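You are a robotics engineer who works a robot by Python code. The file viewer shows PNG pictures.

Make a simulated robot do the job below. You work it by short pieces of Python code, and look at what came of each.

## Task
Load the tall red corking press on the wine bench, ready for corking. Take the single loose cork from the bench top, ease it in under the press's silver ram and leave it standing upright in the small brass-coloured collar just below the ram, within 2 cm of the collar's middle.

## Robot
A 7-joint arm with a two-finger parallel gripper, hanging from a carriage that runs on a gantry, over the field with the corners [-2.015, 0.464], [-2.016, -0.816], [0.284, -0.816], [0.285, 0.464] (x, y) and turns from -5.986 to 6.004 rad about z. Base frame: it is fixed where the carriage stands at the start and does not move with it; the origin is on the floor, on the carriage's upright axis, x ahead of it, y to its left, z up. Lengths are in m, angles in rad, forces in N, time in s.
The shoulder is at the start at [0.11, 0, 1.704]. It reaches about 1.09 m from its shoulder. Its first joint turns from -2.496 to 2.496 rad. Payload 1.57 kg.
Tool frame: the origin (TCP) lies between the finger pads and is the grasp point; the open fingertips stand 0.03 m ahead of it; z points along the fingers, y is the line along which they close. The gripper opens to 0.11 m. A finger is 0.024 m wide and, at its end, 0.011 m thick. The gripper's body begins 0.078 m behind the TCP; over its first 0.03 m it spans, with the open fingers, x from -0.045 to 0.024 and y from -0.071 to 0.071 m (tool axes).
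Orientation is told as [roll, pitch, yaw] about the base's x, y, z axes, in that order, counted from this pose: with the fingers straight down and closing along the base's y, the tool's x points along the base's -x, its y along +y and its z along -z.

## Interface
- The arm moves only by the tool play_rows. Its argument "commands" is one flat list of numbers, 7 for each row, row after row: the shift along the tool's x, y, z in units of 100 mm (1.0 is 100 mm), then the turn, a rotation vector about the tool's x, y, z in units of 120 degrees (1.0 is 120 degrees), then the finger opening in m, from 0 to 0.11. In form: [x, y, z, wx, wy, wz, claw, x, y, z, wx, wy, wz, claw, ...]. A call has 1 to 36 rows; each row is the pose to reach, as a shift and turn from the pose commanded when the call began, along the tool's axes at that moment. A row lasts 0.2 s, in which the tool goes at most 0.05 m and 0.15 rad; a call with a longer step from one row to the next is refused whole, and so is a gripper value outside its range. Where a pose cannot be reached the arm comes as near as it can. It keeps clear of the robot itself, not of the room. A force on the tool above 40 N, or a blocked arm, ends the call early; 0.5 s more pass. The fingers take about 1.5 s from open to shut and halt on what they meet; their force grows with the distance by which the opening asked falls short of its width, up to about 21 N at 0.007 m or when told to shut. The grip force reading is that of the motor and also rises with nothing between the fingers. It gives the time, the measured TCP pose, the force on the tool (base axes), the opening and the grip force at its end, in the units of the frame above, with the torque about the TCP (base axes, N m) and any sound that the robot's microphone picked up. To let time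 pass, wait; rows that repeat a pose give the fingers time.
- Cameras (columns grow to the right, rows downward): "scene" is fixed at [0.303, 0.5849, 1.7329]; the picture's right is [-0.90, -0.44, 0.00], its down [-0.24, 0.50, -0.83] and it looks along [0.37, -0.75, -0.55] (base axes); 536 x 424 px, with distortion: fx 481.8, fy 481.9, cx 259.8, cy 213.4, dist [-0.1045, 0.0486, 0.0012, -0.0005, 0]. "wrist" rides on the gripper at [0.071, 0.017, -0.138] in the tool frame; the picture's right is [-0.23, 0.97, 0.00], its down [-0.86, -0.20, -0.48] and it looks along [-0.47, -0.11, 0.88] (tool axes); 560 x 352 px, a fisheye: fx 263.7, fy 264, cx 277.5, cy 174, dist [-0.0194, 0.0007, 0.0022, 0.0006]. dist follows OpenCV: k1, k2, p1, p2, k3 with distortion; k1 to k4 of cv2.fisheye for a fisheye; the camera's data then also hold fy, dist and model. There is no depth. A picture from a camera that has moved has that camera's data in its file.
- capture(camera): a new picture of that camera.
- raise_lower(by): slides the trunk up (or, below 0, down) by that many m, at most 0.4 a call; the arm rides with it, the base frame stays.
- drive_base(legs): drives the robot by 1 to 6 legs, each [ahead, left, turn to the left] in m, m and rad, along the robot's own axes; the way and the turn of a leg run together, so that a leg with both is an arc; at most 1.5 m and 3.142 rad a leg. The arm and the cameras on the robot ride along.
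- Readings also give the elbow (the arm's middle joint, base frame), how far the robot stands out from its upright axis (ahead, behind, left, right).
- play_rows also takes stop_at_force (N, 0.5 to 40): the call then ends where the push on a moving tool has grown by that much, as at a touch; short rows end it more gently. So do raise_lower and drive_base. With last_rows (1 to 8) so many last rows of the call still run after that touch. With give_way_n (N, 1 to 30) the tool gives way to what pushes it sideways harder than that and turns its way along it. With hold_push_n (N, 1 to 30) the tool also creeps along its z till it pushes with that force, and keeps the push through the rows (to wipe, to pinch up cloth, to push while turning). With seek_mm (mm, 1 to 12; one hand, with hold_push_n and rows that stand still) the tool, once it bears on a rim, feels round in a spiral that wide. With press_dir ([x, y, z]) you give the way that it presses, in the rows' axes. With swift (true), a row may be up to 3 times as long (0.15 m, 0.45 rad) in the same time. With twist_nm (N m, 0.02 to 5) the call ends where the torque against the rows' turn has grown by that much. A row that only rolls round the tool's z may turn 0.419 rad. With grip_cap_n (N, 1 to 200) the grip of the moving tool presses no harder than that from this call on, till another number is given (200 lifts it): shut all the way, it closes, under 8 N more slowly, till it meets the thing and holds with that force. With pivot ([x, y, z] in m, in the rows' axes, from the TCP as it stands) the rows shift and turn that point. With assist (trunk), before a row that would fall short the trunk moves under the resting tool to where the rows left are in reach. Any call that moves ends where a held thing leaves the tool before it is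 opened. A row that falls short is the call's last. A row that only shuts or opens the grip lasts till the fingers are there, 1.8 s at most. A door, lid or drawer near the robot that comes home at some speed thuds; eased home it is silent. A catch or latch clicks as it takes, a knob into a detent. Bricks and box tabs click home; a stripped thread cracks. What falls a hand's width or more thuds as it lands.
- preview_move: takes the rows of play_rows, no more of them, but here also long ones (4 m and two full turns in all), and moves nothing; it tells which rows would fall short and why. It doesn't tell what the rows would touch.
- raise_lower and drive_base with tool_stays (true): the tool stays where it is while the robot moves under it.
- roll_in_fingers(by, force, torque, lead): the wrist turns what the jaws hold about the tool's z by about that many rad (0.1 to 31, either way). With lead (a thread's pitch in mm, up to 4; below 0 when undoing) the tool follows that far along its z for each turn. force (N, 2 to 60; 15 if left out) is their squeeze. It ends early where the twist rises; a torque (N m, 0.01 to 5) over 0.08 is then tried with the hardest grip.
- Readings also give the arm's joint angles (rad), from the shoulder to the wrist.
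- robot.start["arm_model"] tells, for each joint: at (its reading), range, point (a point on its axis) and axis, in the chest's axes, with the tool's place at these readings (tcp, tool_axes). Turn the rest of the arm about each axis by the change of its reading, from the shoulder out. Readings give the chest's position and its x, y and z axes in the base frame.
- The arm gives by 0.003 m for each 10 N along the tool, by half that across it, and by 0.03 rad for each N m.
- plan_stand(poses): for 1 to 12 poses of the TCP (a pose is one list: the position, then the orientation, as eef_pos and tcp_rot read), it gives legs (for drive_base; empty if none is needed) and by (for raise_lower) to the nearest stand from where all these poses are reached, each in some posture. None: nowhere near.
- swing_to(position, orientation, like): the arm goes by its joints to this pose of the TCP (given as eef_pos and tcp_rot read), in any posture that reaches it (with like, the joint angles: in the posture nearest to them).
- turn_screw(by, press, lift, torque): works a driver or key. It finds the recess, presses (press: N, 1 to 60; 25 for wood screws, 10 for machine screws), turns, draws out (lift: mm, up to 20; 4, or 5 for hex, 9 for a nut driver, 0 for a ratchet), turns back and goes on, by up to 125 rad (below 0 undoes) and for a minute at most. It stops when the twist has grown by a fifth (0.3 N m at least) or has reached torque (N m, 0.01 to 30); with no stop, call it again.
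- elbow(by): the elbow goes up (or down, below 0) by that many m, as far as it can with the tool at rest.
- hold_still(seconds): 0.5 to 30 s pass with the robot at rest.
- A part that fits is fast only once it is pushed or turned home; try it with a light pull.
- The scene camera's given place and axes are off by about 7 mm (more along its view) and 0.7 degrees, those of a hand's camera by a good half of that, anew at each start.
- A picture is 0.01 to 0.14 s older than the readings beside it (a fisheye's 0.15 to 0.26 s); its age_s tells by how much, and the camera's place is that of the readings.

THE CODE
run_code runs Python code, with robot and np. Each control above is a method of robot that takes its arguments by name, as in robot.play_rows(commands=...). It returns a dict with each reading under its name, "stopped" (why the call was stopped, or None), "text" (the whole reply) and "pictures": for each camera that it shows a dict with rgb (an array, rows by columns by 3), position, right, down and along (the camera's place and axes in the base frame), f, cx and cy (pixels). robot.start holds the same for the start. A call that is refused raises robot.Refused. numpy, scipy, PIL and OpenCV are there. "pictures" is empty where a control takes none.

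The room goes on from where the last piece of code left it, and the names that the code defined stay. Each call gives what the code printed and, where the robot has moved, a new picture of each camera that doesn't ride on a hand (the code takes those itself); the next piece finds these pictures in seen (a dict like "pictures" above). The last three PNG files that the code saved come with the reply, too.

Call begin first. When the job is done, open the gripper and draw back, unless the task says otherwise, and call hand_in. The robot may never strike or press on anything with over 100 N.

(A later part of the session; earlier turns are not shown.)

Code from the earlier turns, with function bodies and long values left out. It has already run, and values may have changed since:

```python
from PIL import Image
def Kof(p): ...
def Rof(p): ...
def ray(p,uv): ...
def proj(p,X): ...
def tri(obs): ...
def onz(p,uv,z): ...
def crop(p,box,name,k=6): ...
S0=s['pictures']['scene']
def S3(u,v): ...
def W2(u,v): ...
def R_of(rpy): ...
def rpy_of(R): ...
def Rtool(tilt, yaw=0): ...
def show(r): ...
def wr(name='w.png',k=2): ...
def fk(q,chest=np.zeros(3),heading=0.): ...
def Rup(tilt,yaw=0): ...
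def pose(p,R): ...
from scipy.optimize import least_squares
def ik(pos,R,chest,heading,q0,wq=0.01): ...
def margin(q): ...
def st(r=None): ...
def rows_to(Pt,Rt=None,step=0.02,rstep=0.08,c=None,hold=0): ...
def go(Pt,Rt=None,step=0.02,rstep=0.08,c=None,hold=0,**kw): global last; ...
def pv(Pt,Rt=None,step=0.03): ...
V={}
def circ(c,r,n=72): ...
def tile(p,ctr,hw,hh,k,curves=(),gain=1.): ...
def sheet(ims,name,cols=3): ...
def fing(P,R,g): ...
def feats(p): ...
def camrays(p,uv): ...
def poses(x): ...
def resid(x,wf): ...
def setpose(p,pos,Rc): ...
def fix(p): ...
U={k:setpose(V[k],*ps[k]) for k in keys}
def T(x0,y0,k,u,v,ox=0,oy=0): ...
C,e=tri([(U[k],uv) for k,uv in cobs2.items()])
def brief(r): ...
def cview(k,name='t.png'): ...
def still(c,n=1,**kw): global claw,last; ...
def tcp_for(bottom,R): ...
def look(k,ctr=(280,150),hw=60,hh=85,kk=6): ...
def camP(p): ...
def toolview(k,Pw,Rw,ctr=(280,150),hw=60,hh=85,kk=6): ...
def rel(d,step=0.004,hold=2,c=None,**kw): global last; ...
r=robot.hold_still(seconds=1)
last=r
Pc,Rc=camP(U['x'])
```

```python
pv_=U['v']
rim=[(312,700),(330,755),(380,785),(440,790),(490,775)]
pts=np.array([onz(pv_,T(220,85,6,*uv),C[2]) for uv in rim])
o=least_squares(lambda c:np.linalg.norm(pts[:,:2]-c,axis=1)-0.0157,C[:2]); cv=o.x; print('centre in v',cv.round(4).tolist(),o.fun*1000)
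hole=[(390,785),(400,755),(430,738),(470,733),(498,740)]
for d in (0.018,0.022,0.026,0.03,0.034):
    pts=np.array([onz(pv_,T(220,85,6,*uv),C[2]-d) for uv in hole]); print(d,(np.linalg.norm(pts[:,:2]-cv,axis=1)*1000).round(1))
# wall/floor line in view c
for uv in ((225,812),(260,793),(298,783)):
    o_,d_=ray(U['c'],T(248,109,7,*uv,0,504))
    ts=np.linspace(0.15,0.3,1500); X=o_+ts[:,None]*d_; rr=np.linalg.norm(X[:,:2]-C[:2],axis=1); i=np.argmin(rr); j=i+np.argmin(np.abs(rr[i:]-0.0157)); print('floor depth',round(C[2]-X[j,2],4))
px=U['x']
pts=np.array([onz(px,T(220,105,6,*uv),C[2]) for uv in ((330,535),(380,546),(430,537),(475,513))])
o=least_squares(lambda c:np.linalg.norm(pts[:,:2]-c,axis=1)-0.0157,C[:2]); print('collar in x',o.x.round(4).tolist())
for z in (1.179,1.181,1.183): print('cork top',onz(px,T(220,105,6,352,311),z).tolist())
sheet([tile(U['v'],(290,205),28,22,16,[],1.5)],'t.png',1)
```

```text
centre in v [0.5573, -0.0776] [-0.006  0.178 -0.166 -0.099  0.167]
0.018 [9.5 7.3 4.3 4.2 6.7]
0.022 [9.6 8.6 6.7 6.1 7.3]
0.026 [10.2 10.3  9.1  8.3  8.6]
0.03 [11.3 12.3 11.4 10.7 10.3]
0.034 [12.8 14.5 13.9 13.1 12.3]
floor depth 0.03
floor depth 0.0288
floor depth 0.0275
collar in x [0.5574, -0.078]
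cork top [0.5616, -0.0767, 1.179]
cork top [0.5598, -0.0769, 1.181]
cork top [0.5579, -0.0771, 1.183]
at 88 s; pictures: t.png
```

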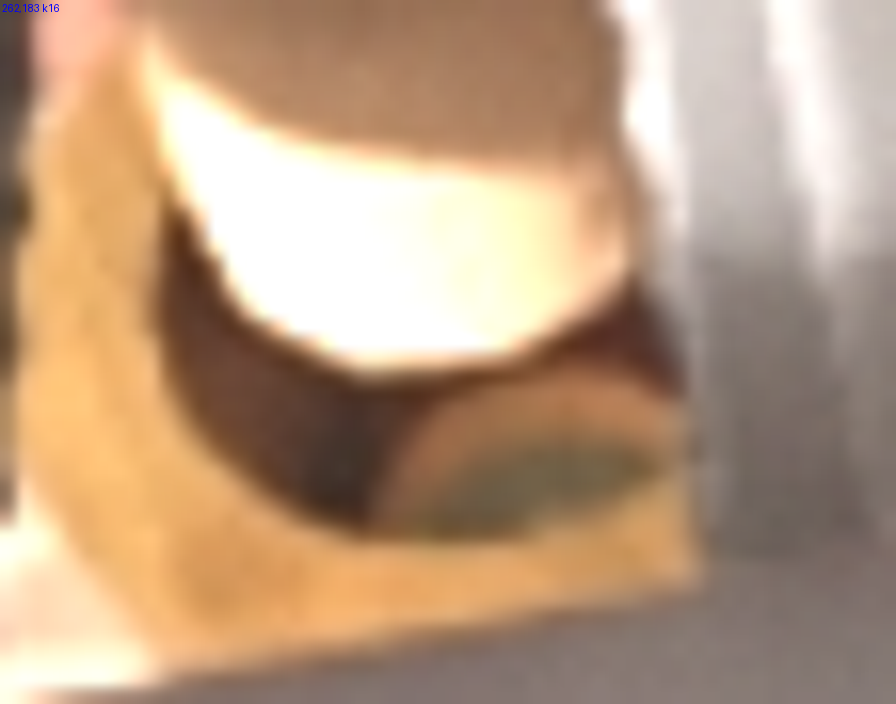

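```python
rel([-0.0018,-0.0006,0.0004],step=0.001,hold=3)
a=look('y',(280,170))
for c in (0.027,0.031,0.04): still(c,2)
r=robot.hold_still(seconds=1); last=r; brief(r)
b=look('y2',(280,170))
sheet([tile(U[k],(280,170),60,65,6,[],1.2) for k in ('y','y2')],'t.png',2)
crop(robot.capture(camera='scene')['pictures']['scene'],(270,205,350,290),'s.png',10)
```

```text
stop None P [0.5409, -0.0779, 1.188] tilt 22.0 yaw 0.0 roll -0.0 F [0.4, 0.1, 0.2] gap 0.0229 9.9 
   q [-0.016, 0.161, 0.351, 0.269, 1.143, -0.183, 2.566] elbow [0.0822, -0.0245, 1.2837] chest [-0.2906, 0.1425, 1.6333] {}
   >> mean force: [0.0, 0.67, 0.17]
cork bottom - collar (mm) [  1.4  -1.4 -21.7]
stop None P [0.5396, -0.0779, 1.1898] tilt 22.0 yaw 0.2 roll -0.1 F [0.0, 0.6, -1.0] gap 0.027 0.0 
   q [-0.014, 0.159, 0.351, 0.271, 1.145, -0.183, 2.566] elbow [0.081, -0.0236, 1.2847] chest [-0.2906, 0.1425, 1.6333] {}
   >> mean force: [0.38, 0.55, -0.12]
stop None P [0.5397, -0.0777, 1.1899] tilt 22.0 yaw 0.2 roll -0.1 F [0.0, 0.6, -1.2] gap 0.031 0.1 
   q [-0.014, 0.159, 0.351, 0.271, 1.145, -0.183, 2.566] elbow [0.081, -0.0236, 1.2847] chest [-0.2906, 0.1425, 1.6333] {}
   >> mean force: [-0.19, 0.14, -0.1]
stop None P [0.5397, -0.0777, 1.1899] tilt 22.0 yaw 0.2 roll -0.1 F [0.0, -0.1, 0.4] gap 0.0402 0.1 
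   q [-0.014, 0.159, 0.351, 0.271, 1.145, -0.183, 2.566] elbow [0.081, -0.0236, 1.2847] chest [-0.2906, 0.1425, 1.6333] {}
   >> mean force: [-0.1, -0.18, -0.07]
stop None P [0.5397, -0.0777, 1.1899] tilt 22.0 yaw 0.2 roll -0.1 F [0.0, 0.0, 0.9] gap 0.0402 0.1 
   q [-0.014, 0.159, 0.351, 0.271, 1.145, -0.183, 2.566] elbow [0.081, -0.0236, 1.2847] chest [-0.2906, 0.1425, 1.6333] {}
   >> mean force: [-0.11, 0.12, 0.08]
cork bottom - collar (mm) [  0.2  -1.2 -19.8]
at 92 s; pictures: scene, n.png, t.png, s.png
```

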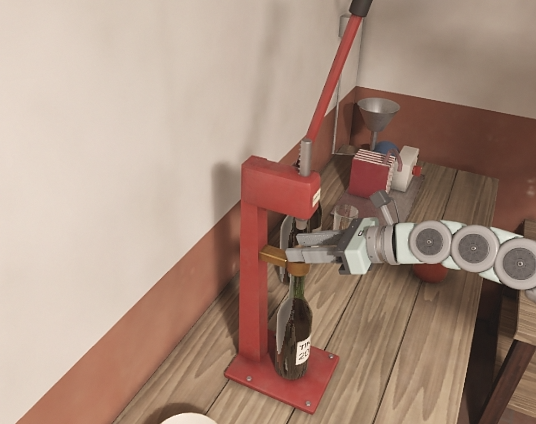

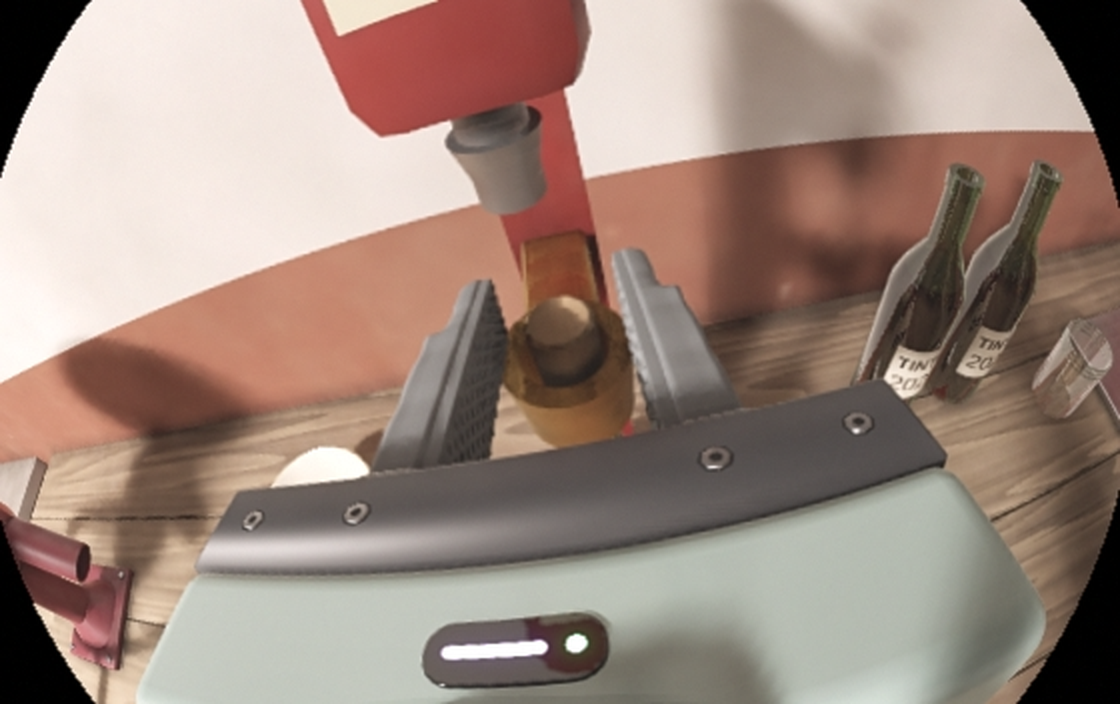

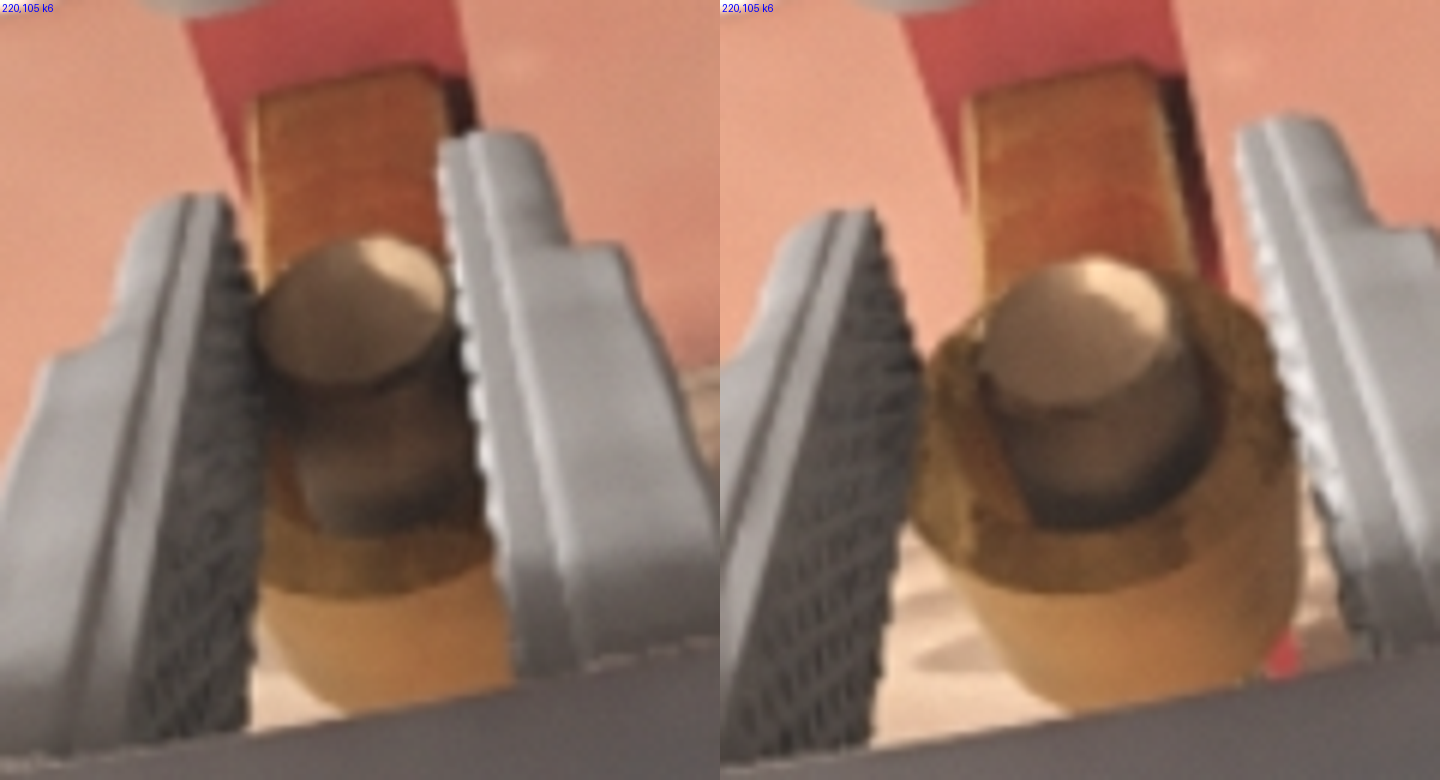

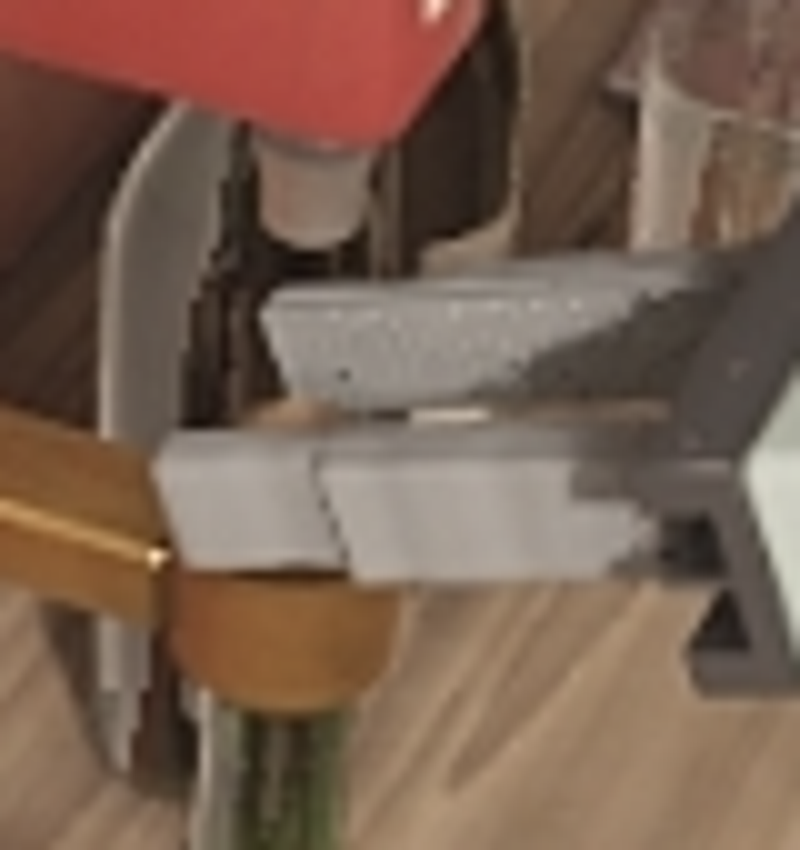

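```python
still(0.065,2)
rel([-0.003,0,0.005],step=0.002,hold=0,stop_at_force=4)
rel([-0.05,0,0.005],step=0.005,hold=3,stop_at_force=4)
V['A']=wr('a.png'); U['A']=fix(V['A'])
r=robot.drive_base(legs=[[-0.08,0,0]]); last=r; brief(r)
still(0.11,2,grip_cap_n=200)
rel([0.01,-0.08,-0.03],step=0.01,hold=3)
V['B']=wr('b.png'); U['B']=fix(V['B'])
Sx=robot.capture(camera='scene')['pictures']['scene']
ims=[tile(U[k],proj(U[k],C+[0,0,0.005])[0],36,36,8,[],1.2) for k in 'AB']+[tile(Sx,(299,250),24,24,12,[],1.2)]
sheet(ims,'t.png',3)
```

```text
stop None P [0.5398, -0.0776, 1.19] tilt 22.0 yaw 0.0 roll -0.0 F [-0.2, -1.6, -0.7] gap 0.065 0.0 
   q [-0.014, 0.159, 0.351, 0.271, 1.145, -0.183, 2.566] elbow [0.081, -0.0236, 1.2847] chest [-0.2906, 0.1425, 1.6333] {}
   >> mean force: [-0.1, 0.19, -0.06]
stop None P [0.5383, -0.0773, 1.1938] tilt 21.9 yaw -0.1 roll 0.1 F [-0.4, 0.3, -0.8] gap 0.065 0.0 
   q [-0.021, 0.155, 0.361, 0.276, 1.138, -0.185, 2.599] elbow [0.0761, -0.0232, 1.286] chest [-0.2906, 0.1425, 1.6333] {}
stop None P [0.488, -0.0769, 1.1978] tilt 22.0 yaw 0.0 roll -0.1 F [0.5, -1.0, 0.3] gap 0.065 0.1 
   q [0.017, 0.093, 0.426, 0.342, 1.114, -0.183, 2.826] elbow [0.0214, -0.0482, 1.2839] chest [-0.2906, 0.1425, 1.6333] {}
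   >> mean force: [-0.15, 0.2, 0.21]
stop None P [0.4074, -0.0795, 1.1985] tilt 22.0 yaw 0.0 roll -0.1 F [0.0, 0.3, -0.3] gap 0.065 0.0 
   q [0.019, 0.093, 0.426, 0.342, 1.115, -0.185, 2.826] elbow [-0.0547, -0.0447, 1.2853] chest [-0.3697, 0.1427, 1.6326] {}
stop None P [0.4071, -0.0795, 1.1985] tilt 22.0 yaw 0.0 roll -0.1 F [0.3, -0.3, 0.6] gap 0.11 0.1 
   q [0.019, 0.093, 0.426, 0.342, 1.115, -0.185, 2.826] elbow [-0.0597, -0.0454, 1.2812] chest [-0.3701, 0.1427, 1.6326] {}
   >> mean force: [0.14, 0.24, 0.07]
stop None P [0.4167, -0.1568, 1.1687] tilt 22.0 yaw 0.0 roll -0.1 F [-0.3, -0.7, 1.0] gap 0.11 0.0 
   q [0.241, 0.169, 0.288, 0.26, 1.332, -0.222, 2.217] elbow [-0.0323, -0.0591, 1.27] chest [-0.3701, 0.1427, 1.6326] {}
   >> mean force: [0.17, -0.19, -0.36]
at 102 s; pictures: scene, a.png, b.png, t.png
```

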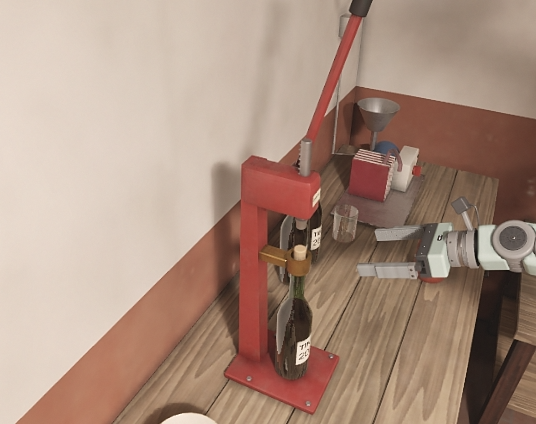

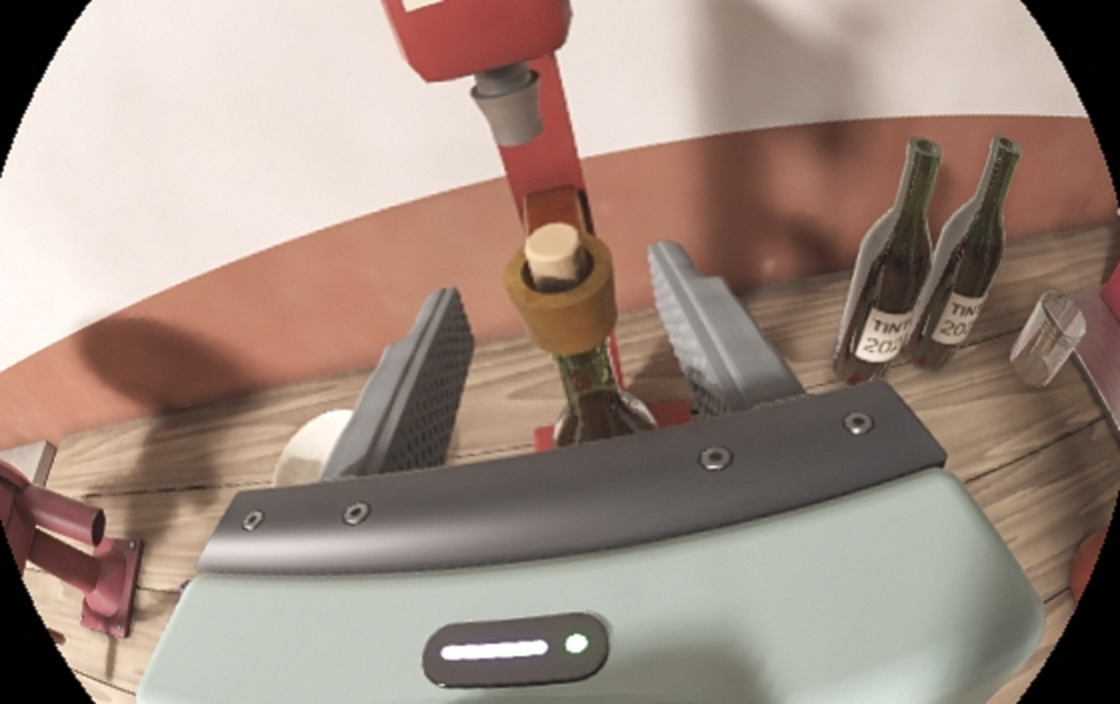

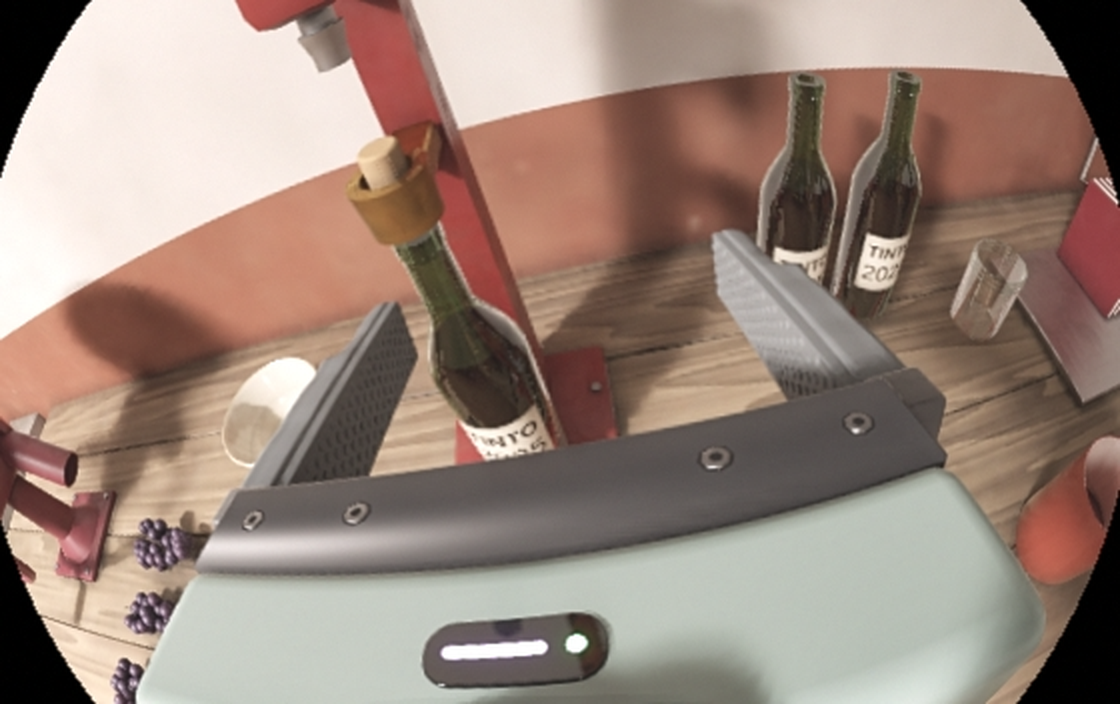

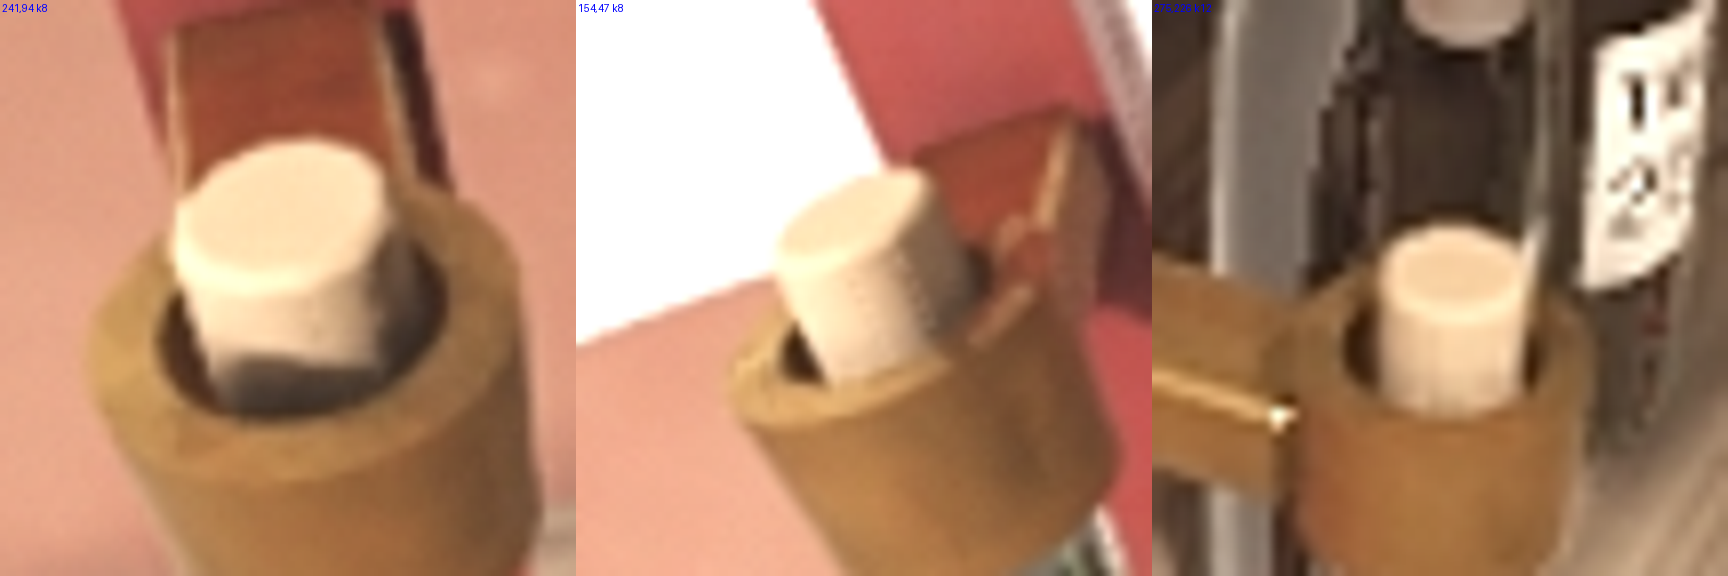

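```python
Kf,e=tri([(U['A'],T(241,94,8,280,214)),(U['B'],T(154,47,8,853,216,576))]); print('cork top - collar centre mm',((Kf-C)*1000).round(1),e)
r=robot.drive_base(legs=[[-0.12,0,0]]); last=r; brief(r)
r=robot.hold_still(seconds=3); last=r; brief(r)
Sx=robot.capture(camera='scene')['pictures']['scene']
V['Z']=wr('b.png')
im=np.concatenate([S0['rgb'][80:,140:],Sx['rgb'][80:,140:]],1)
Image.fromarray(im).resize((im.shape[1]*2,im.shape[0]*2),Image.BICUBIC).save('t.png')
```

```text
cork top - collar centre mm [ 2.1 -0.9 15.2] [0.0004, 0.0004]
stop None P [0.2964, -0.1582, 1.168] tilt 22.0 yaw -0.1 roll -0.0 F [0.3, 0.3, 0.2] gap 0.11 0.0 
   q [0.241, 0.169, 0.288, 0.26, 1.332, -0.222, 2.218] elbow [-0.149, -0.0626, 1.2699] chest [-0.4903, 0.1433, 1.6316] {}
stop None P [0.2964, -0.1593, 1.1687] tilt 22.0 yaw -0.1 roll -0.0 F [-0.3, 0.7, -0.1] gap 0.11 0.0 
   q [0.241, 0.169, 0.288, 0.26, 1.332, -0.222, 2.218] elbow [-0.1518, -0.0615, 1.2721] chest [-0.4908, 0.1433, 1.6316] {}
   >> mean force: [0.08, 0.03, -0.02]
at 107 s; pictures: scene, b.png, t.png
```

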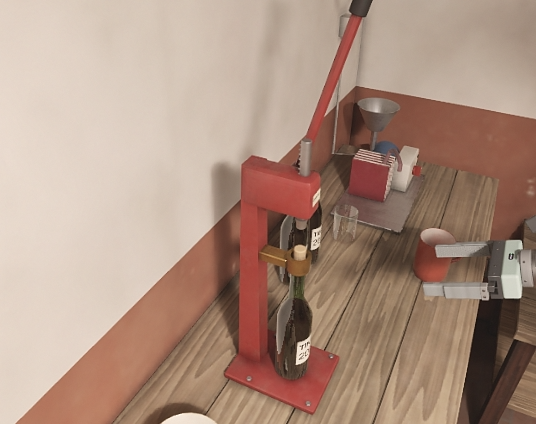

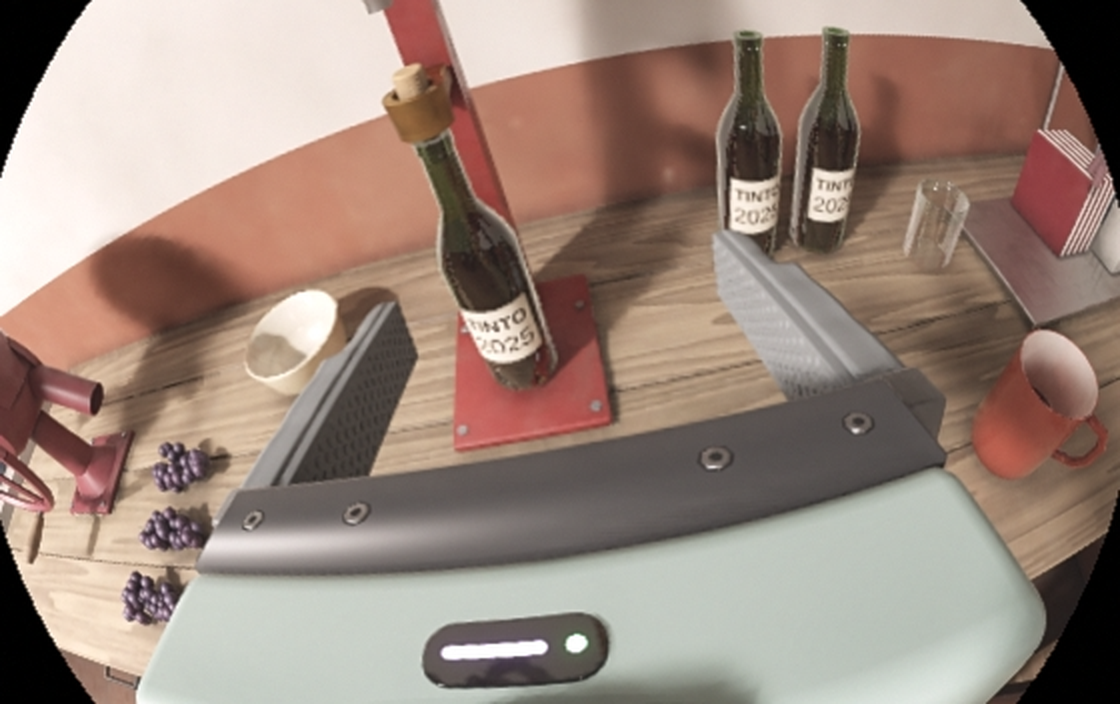

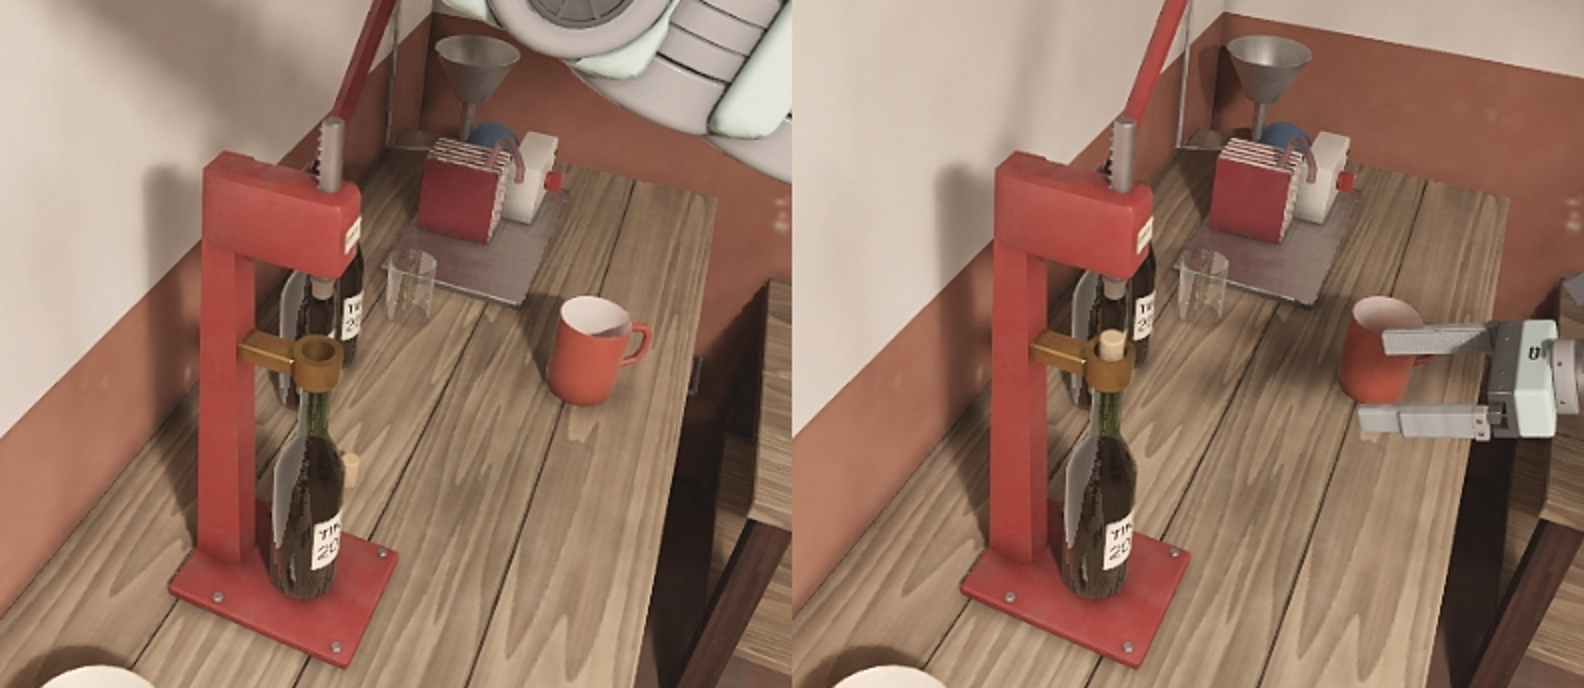

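Request:
hand_in()

```text
Handed in.
```

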